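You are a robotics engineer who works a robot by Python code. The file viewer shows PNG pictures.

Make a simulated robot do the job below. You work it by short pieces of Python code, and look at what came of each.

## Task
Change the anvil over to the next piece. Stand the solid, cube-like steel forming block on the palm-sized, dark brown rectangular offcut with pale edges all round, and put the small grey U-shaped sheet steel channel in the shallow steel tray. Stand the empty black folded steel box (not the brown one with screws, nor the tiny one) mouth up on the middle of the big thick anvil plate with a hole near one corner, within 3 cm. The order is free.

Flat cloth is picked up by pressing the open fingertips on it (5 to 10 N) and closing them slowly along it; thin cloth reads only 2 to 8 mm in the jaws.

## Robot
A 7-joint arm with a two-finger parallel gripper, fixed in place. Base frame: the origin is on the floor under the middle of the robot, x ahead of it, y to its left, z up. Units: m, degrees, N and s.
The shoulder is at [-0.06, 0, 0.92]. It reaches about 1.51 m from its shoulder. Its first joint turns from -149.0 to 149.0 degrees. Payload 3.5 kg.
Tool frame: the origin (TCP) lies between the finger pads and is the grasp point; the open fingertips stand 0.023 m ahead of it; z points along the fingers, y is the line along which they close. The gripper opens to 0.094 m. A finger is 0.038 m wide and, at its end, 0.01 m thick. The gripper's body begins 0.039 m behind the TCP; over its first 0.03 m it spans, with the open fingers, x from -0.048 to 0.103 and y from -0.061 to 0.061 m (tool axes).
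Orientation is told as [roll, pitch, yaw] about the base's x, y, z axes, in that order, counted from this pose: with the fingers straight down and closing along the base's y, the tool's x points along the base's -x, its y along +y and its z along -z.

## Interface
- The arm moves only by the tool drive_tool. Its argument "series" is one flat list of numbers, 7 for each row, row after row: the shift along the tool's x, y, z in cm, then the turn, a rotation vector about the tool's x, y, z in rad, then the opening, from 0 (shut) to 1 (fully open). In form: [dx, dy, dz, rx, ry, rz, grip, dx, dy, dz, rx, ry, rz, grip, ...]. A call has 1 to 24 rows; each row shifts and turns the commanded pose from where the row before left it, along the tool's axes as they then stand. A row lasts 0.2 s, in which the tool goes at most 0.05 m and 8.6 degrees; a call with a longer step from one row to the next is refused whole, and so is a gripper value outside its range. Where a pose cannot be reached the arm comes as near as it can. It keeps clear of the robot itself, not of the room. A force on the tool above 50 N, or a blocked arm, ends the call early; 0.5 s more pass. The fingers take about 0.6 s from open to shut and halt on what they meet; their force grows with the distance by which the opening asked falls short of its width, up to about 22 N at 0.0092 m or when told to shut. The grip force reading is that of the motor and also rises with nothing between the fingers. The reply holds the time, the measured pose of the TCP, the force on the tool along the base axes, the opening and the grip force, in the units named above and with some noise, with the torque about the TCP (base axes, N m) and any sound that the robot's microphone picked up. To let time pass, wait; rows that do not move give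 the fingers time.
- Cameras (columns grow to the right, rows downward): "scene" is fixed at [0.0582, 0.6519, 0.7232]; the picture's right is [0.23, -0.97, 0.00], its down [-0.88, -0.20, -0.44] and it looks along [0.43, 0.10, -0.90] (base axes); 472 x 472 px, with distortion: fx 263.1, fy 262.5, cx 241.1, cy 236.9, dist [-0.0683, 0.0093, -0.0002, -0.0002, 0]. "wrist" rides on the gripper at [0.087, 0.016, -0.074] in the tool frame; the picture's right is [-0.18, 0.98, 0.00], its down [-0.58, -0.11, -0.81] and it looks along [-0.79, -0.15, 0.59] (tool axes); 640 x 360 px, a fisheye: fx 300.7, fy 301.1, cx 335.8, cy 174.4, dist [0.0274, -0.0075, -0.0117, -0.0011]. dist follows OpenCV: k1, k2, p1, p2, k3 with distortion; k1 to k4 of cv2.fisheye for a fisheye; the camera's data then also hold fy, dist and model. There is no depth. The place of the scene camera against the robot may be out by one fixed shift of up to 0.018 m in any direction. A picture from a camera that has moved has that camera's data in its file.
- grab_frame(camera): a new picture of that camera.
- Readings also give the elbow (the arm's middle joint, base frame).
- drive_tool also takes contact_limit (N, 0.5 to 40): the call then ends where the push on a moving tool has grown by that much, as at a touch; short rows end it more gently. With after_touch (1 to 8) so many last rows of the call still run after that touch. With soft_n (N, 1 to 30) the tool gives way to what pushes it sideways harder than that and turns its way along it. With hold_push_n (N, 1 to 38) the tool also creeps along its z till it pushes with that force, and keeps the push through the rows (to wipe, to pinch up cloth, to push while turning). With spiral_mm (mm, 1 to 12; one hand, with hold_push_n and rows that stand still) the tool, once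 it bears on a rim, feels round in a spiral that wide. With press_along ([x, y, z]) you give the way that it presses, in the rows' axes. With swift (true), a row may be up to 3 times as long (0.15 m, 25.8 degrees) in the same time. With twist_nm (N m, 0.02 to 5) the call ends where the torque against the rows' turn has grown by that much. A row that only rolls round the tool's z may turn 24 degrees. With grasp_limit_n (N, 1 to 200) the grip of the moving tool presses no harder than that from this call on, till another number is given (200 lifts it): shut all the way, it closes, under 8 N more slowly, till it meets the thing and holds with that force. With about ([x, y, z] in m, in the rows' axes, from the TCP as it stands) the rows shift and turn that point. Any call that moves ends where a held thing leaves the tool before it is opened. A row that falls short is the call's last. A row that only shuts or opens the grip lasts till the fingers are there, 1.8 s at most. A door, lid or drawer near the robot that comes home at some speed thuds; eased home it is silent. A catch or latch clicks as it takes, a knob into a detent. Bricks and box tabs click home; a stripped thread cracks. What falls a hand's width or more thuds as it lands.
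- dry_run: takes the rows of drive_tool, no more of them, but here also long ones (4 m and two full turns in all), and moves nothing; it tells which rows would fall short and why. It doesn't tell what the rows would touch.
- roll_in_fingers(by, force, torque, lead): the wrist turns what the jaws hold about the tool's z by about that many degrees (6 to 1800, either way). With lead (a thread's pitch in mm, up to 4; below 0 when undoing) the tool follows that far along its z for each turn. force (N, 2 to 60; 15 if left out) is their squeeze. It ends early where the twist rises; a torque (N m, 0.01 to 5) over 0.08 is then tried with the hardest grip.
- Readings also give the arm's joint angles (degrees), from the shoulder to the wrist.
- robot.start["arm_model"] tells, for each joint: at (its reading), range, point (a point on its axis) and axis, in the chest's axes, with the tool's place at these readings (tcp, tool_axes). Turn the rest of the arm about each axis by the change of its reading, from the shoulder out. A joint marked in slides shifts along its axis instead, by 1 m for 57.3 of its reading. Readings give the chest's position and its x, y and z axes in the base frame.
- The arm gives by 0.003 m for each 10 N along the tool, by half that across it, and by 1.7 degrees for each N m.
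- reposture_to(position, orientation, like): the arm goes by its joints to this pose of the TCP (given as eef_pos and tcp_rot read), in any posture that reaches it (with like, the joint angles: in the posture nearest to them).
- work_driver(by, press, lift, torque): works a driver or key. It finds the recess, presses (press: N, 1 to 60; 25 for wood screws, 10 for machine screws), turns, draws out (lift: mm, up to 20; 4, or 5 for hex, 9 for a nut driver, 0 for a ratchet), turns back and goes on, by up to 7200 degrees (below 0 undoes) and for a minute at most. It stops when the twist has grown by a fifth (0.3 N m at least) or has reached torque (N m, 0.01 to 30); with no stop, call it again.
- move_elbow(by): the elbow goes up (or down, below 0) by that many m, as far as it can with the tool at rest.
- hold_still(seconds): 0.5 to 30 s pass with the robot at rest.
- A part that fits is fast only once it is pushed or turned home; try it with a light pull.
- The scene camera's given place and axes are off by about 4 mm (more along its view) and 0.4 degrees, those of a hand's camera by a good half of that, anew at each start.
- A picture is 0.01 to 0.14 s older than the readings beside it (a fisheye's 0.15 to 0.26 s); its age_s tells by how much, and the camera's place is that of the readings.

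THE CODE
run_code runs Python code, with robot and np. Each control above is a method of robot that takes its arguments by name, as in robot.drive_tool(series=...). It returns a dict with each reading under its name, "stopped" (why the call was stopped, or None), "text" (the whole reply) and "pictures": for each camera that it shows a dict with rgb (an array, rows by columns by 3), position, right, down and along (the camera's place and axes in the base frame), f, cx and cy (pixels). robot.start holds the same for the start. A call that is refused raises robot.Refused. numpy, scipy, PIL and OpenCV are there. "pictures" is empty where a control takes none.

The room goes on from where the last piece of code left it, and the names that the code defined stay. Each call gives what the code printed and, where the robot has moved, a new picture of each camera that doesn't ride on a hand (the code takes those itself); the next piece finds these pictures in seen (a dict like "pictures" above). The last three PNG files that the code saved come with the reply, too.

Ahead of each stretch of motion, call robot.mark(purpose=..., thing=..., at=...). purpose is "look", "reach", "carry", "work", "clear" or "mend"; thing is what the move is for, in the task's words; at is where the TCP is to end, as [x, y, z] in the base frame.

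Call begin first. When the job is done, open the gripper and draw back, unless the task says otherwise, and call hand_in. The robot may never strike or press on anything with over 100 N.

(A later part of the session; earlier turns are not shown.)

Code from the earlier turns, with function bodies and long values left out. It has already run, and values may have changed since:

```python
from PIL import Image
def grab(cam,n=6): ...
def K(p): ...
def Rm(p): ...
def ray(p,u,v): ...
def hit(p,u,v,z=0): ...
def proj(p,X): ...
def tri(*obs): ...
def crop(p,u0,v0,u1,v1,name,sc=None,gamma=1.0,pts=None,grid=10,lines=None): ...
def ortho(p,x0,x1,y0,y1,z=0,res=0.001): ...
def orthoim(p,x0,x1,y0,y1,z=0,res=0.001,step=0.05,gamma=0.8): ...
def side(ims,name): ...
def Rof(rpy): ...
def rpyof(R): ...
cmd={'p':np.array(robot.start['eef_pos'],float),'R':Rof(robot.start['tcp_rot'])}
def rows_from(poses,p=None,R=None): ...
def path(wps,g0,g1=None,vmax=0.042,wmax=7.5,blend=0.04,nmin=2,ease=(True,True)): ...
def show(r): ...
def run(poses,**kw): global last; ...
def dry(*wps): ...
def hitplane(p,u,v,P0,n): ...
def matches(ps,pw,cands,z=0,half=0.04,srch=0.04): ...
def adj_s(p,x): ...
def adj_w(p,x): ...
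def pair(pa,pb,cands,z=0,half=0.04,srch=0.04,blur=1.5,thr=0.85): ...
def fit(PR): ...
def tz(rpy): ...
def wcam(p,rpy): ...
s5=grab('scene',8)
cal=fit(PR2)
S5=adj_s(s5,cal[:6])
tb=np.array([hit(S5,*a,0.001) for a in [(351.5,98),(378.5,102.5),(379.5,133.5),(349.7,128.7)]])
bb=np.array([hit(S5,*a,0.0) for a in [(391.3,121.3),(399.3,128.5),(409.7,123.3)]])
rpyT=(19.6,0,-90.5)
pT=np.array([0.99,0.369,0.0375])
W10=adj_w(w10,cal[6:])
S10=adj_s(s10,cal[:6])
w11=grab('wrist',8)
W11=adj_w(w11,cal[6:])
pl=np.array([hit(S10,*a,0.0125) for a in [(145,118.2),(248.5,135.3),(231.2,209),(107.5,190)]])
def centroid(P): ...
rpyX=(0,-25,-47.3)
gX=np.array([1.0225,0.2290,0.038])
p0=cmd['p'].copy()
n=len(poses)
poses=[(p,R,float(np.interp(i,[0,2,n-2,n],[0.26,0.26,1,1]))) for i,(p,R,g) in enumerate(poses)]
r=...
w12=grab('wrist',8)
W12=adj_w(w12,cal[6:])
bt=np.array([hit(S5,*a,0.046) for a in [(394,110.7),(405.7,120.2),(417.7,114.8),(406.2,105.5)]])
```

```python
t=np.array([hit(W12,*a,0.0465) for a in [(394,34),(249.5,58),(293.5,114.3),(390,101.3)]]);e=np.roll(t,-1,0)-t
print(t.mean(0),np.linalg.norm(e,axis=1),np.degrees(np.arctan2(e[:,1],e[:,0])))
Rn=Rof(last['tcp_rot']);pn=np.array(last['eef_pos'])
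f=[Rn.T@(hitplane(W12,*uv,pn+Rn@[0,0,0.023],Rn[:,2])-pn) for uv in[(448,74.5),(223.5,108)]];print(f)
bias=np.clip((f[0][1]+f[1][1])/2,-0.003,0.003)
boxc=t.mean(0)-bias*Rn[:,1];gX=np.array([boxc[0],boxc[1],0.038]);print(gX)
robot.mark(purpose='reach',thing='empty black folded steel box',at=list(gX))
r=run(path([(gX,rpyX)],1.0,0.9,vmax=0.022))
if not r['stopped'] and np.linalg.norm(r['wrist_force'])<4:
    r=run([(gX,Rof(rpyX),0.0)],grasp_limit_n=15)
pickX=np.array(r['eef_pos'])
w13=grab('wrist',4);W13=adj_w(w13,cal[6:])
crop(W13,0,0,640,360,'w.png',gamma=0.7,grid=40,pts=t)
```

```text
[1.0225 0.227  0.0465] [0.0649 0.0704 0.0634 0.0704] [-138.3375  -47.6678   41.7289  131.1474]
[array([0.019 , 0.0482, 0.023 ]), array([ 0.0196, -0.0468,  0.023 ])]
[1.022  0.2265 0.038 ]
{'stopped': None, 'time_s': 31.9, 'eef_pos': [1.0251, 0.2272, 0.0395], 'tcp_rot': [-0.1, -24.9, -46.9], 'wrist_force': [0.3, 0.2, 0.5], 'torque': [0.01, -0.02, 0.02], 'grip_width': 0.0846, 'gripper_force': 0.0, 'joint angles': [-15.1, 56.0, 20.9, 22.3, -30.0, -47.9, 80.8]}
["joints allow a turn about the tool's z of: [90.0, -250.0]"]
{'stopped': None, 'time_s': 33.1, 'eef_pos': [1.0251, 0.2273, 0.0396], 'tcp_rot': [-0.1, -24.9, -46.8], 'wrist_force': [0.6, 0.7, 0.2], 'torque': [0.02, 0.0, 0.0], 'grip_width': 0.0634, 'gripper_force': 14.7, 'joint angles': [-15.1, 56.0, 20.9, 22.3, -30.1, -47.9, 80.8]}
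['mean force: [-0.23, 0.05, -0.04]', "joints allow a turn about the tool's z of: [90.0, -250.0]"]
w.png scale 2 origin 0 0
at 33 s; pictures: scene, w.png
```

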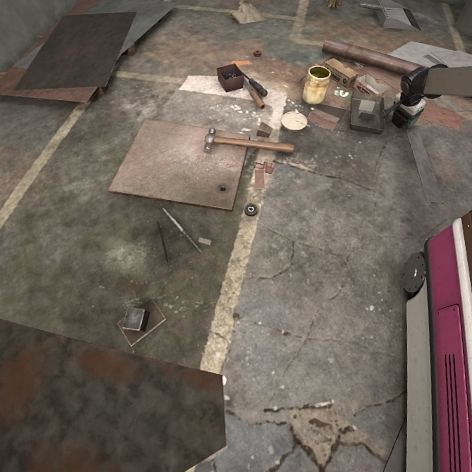

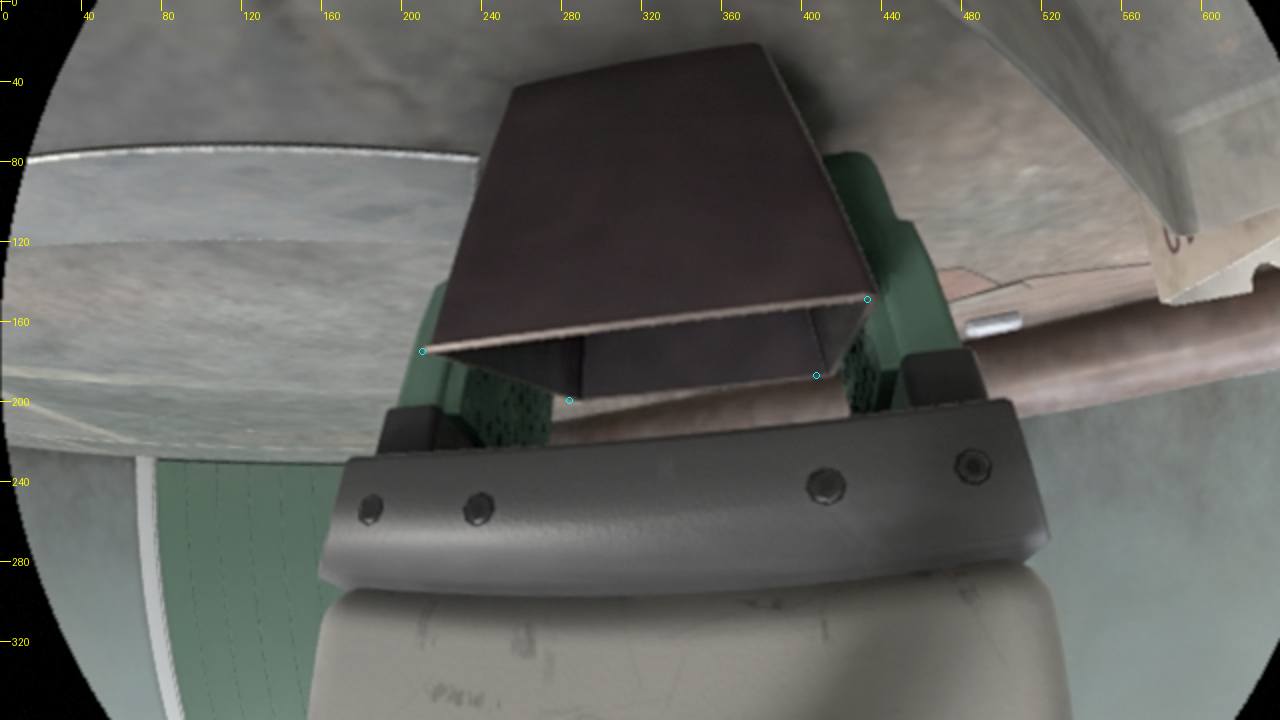

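```python
rpyM=(0,-25,36);pM=np.array([0.624,0.9935,0.0505])
p0=cmd['p'].copy()
poses=path([(p0+[0,0,0.085],rpyX),(pM+[-0.003,-0.01,0.07],rpyM),(pM+[0,0,0.011],rpyM)],0.0,vmax=0.047,blend=0.035)
print(robot.dry_run(series=rows_from(poses[:24]))['text'],len(poses),[p for p,_,_ in poses[:4]+poses[-6:]])
robot.mark(purpose='carry',thing='empty black folded steel box',at=list(pM))
r=run(poses)
w14=grab('wrist',6);W14=adj_w(w14,cal[6:]);s14=grab('scene',6);S14=adj_s(s14,cal[:6])
crop(W14,0,0,640,360,'w.png',gamma=0.8,grid=40,pts=pl)
crop(S14,100,100,310,225,'a.png',gamma=0.8)
```

```text
every row is in reach 24 [array([1.022 , 0.2265, 0.0539]), array([1.022 , 0.2265, 0.0856]), array([1.0159, 0.2381, 0.1177]), array([0.9971, 0.2735, 0.1228]), array([0.6789, 0.8743, 0.1209]), array([0.6577, 0.9143, 0.1207]), array([0.6364, 0.9543, 0.1206]), array([0.623 , 0.9837, 0.1058]), array([0.6232, 0.9909, 0.0771]), array([0.624 , 0.9935, 0.0615])]
{'stopped': None, 'time_s': 39.0, 'eef_pos': [0.6199, 0.9909, 0.0657], 'tcp_rot': [0.1, -24.8, 36.1], 'wrist_force': [0.4, 0.3, -0.4], 'torque': [0.0, -0.01, -0.01], 'grip_width': 0.0634, 'gripper_force': 15.0, 'joint angles': [-56.7, 58.4, 22.1, 23.2, -14.3, -35.8, 30.5]}
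["joints allow a turn about the tool's z of: [140.0, -200.0]"]
w.png scale 2 origin 0 0
a.png scale 6 origin 100 100
at 39 s; pictures: scene, w.png, a.png
```

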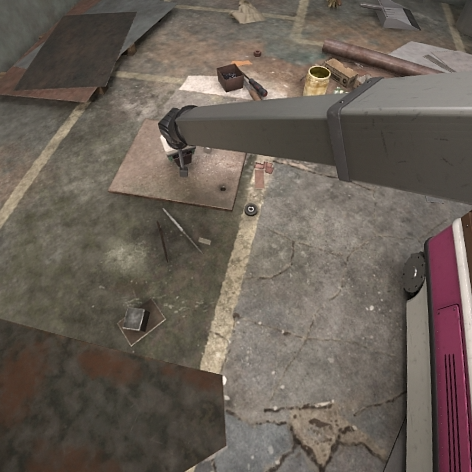

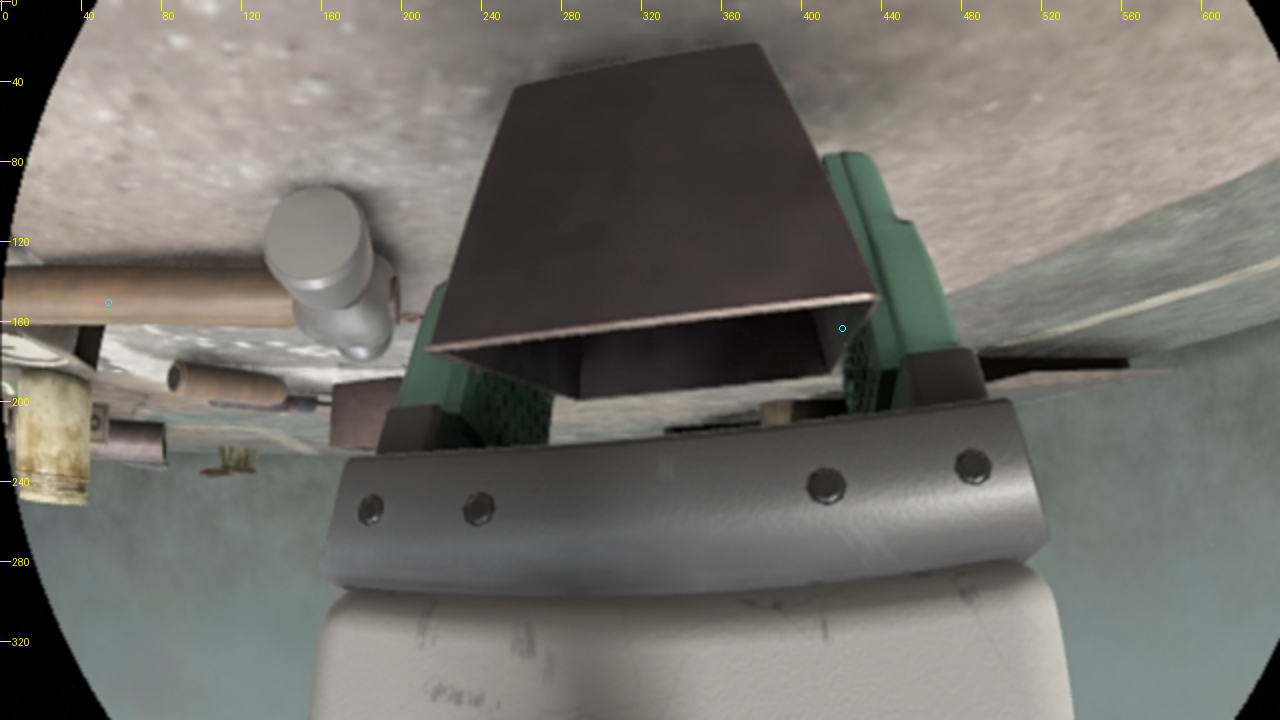

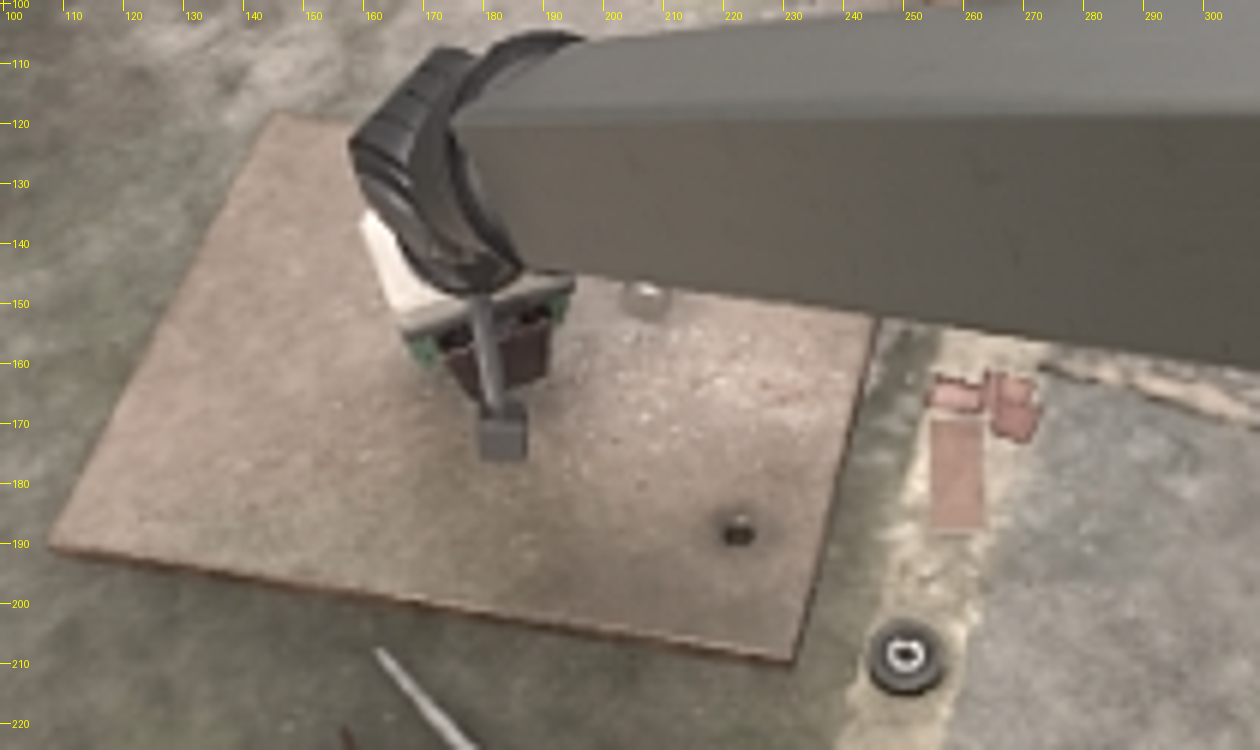

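```python
robot.mark(purpose='carry',thing='empty black folded steel box',at=[0.623,0.992,0.052])
p0=cmd['p'].copy()
poses=[(p0+[0.002,0.001,-dz],Rof(rpyM),0.0) for dz in (0.005,0.009,0.012,0.014,0.016,0.018)]
print(robot.dry_run(series=rows_from(poses))['text'])
r=run(poses,contact_limit=3)
w15=grab('wrist',4);W15=adj_w(w15,cal[6:])
crop(W15,0,0,640,360,'w.png',gamma=0.8,grid=40)
```

```text
every row is in reach
{'stopped': "stopped in row 4: the force on the tool changed by as much as was asked; the commanded pose now lies on the row's line, as far along as the tool got", 'time_s': 40.3, 'eef_pos': [0.6231, 0.9918, 0.0556], 'tcp_rot': [0.1, -24.8, 36.1], 'wrist_force': [0.2, 0.3, 0.1], 'torque': [-0.02, 0.01, -0.02], 'grip_width': 0.0634, 'gripper_force': 15.7, 'joint angles': [-56.6, 58.1, 22.3, 23.3, -14.4, -35.5, 30.6]}
["joints allow a turn about the tool's z of: [140.0, -200.0]", "stopped in row 4: the force on the tool changed by as much as was asked; the commanded pose now lies on the row's line, as far along as the tool got"]
w.png scale 2 origin 0 0
at 40 s; pictures: scene, w.png
```

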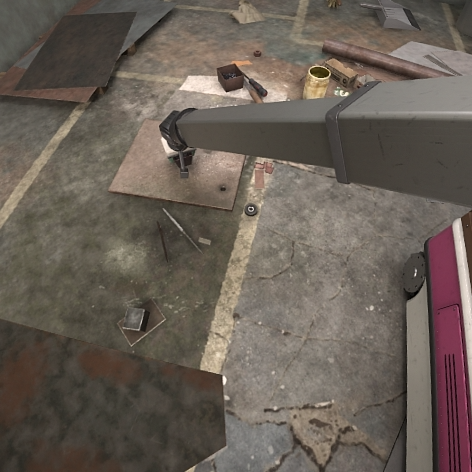

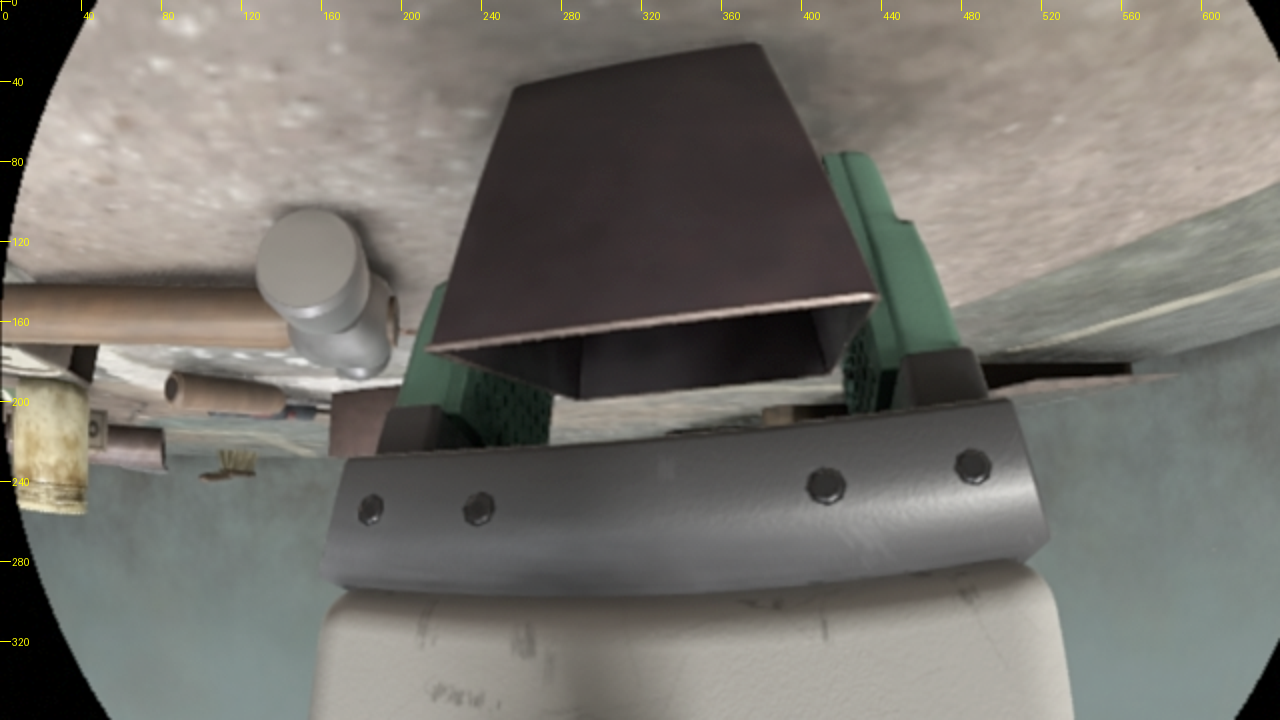

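```python
p0=cmd['p'].copy();pe=p0-0.06*tz(rpyM)+[-0.01,-0.01,0.10]
robot.mark(purpose='clear',thing='empty black folded steel box',at=list(pe))
r=run([(p0,cmd['R'],0.95)],grasp_limit_n=200)
w16=grab('wrist',3)
if r['grip_width']>0.083:
    r=run(path([(p0-0.06*tz(rpyM),rpyM),(pe,rpyM)],0.95,1.0,vmax=0.04,blend=0.025))
s17=grab('scene',10);S17=adj_s(s17,cal[:6])
crop(S17,155,125,225,185,'a.png',gamma=0.7,pts=[pl.mean(0),pl.mean(0)+[0,0,0.047]])
side([Image.fromarray(s['rgb']).resize((944,944),Image.LANCZOS) for s in(s5,s17)],'s.png')
Image.fromarray(w16['rgb']).save('w.png')
```

```text
{'stopped': None, 'time_s': 40.9, 'eef_pos': [0.623, 0.9919, 0.0559], 'tcp_rot': [0.0, -24.8, 36.1], 'wrist_force': [0.0, -0.2, 0.7], 'torque': [-0.01, 0.03, -0.03], 'grip_width': 0.0896, 'gripper_force': 0.2, 'joint angles': [-56.6, 58.2, 22.3, 23.3, -14.5, -35.6, 30.6]}
['mean force: [0.09, -0.09, -0.15]', "joints allow a turn about the tool's z of: [140.0, -200.0]"]
{'stopped': None, 'time_s': 42.5, 'eef_pos': [0.5917, 0.9659, 0.2112], 'tcp_rot': [0.0, -25.0, 36.3], 'wrist_force': [-0.1, 0.1, -0.4], 'torque': [0.01, -0.02, 0.0], 'grip_width': 0.0937, 'gripper_force': 0.1, 'joint angles': [-57.3, 63.3, 19.2, 20.2, -13.6, -40.6, 29.7]}
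["joints allow a turn about the tool's z of: [140.0, -200.0]"]
a.png scale 20 origin 155 125
at 43 s; pictures: scene, a.png, s.png, w.png
```

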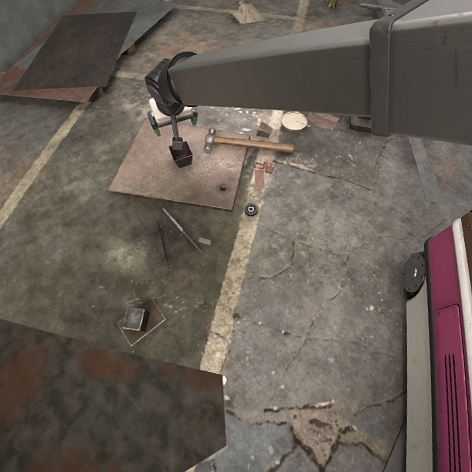

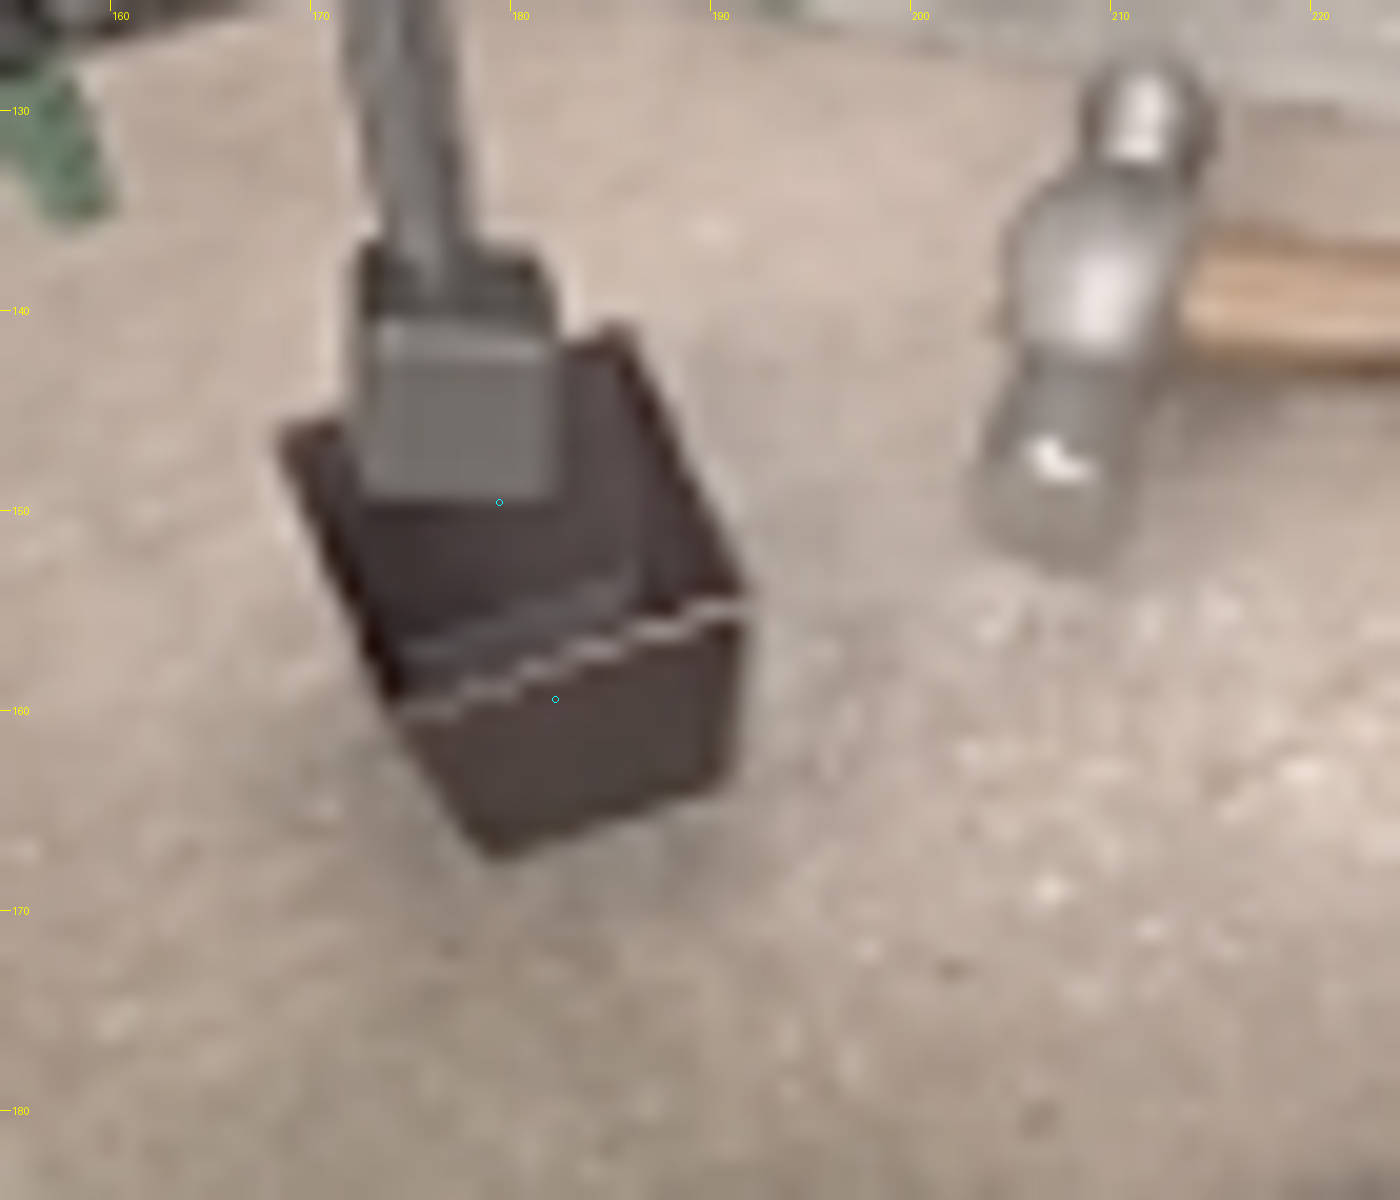

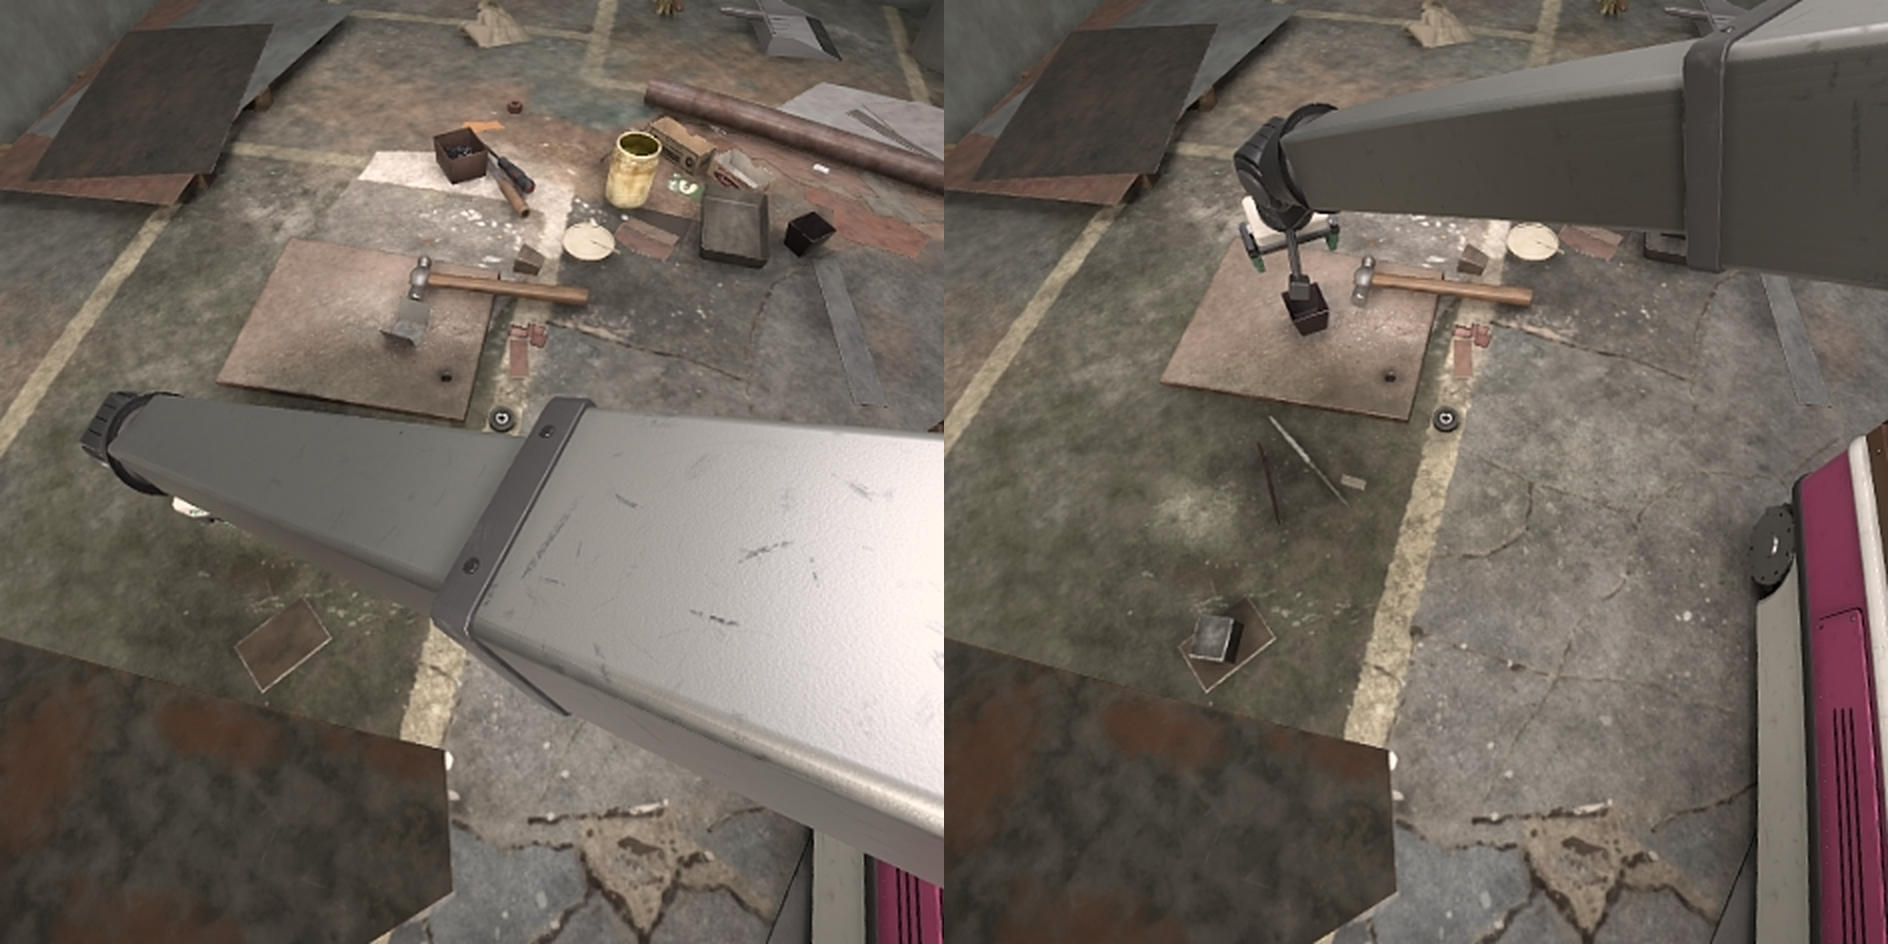

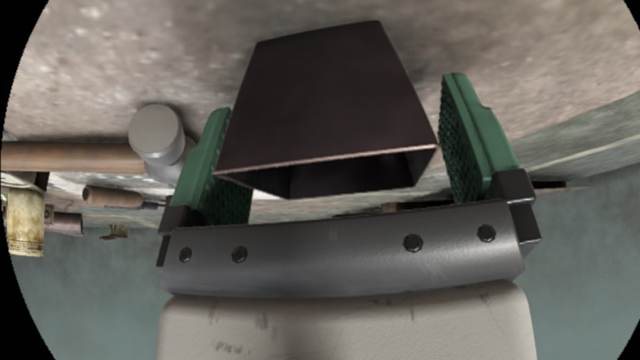

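```python
t=np.array([hit(S17,*a,0.0605) for a in [(168,146),(185.8,140.3),(192,154.5),(174,160.5)]])
pl2=np.array([hit(S17,*a,0.014) for a in [(145,118.2),(248.5,135.3),(231.2,209),(107.5,190)]])
print(t.mean(0),pl2.mean(0),np.linalg.norm(t.mean(0)[:2]-centroid(pl2)))
w17=grab('wrist',8);W17=adj_w(w17,cal[6:]);print(proj(W17,tb))
crop(S17,335,95,410,145,'a.png',gamma=0.7,pts=tb)
```

```text
[0.6232 0.9916 0.0605] [0.6249 0.9938 0.014 ] 0.004908208212735921
[[ 10.1707 127.9878]
 [-15.145  129.8841]
 [-40.1228 101.3394]
 [-22.2155  94.1779]]
a.png scale 18 origin 335 95
at 43 s; pictures: a.png
```

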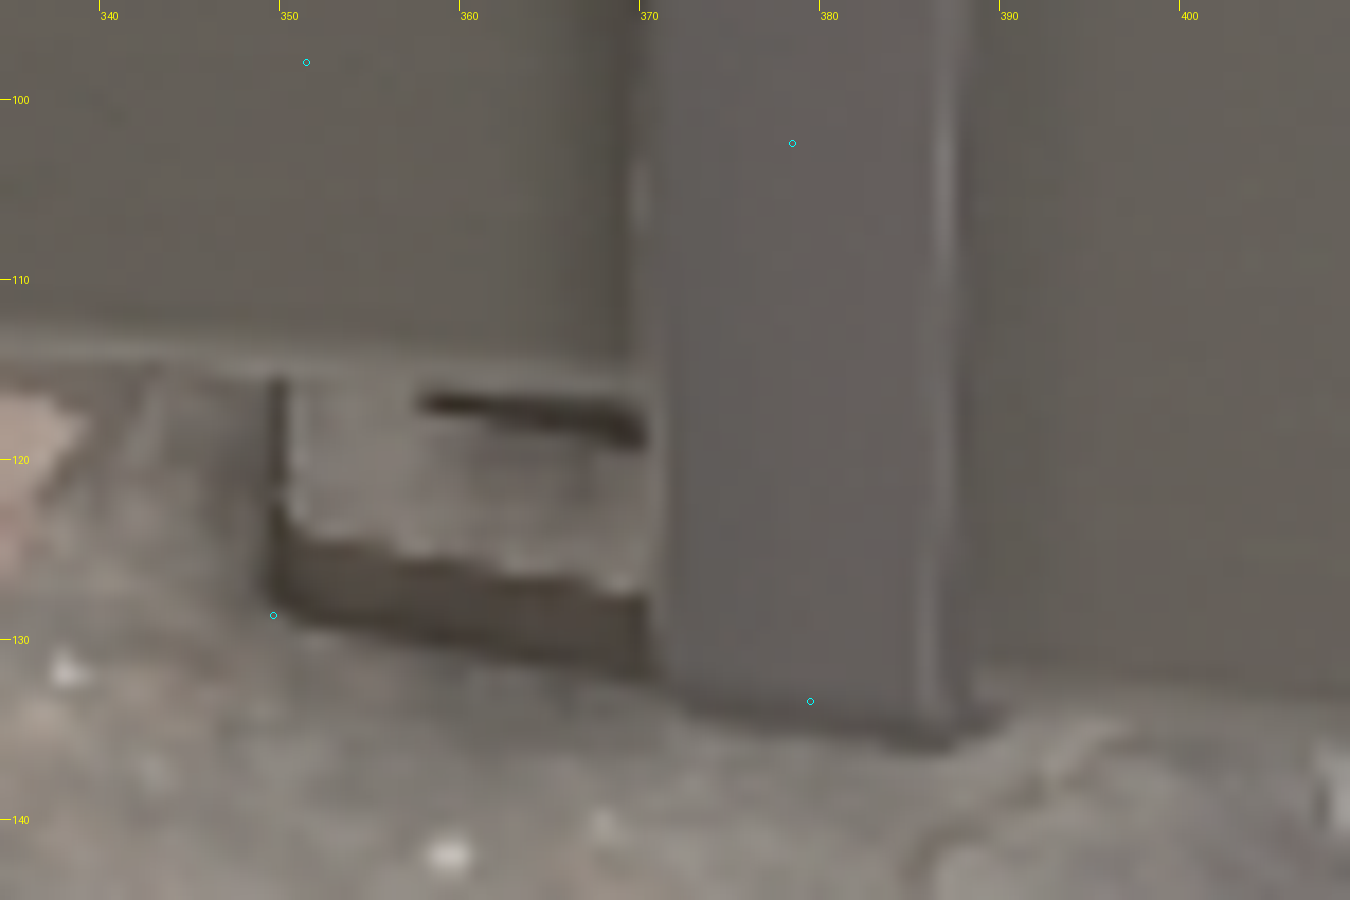

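Request:
hand_in()

```text
Handed in.
```

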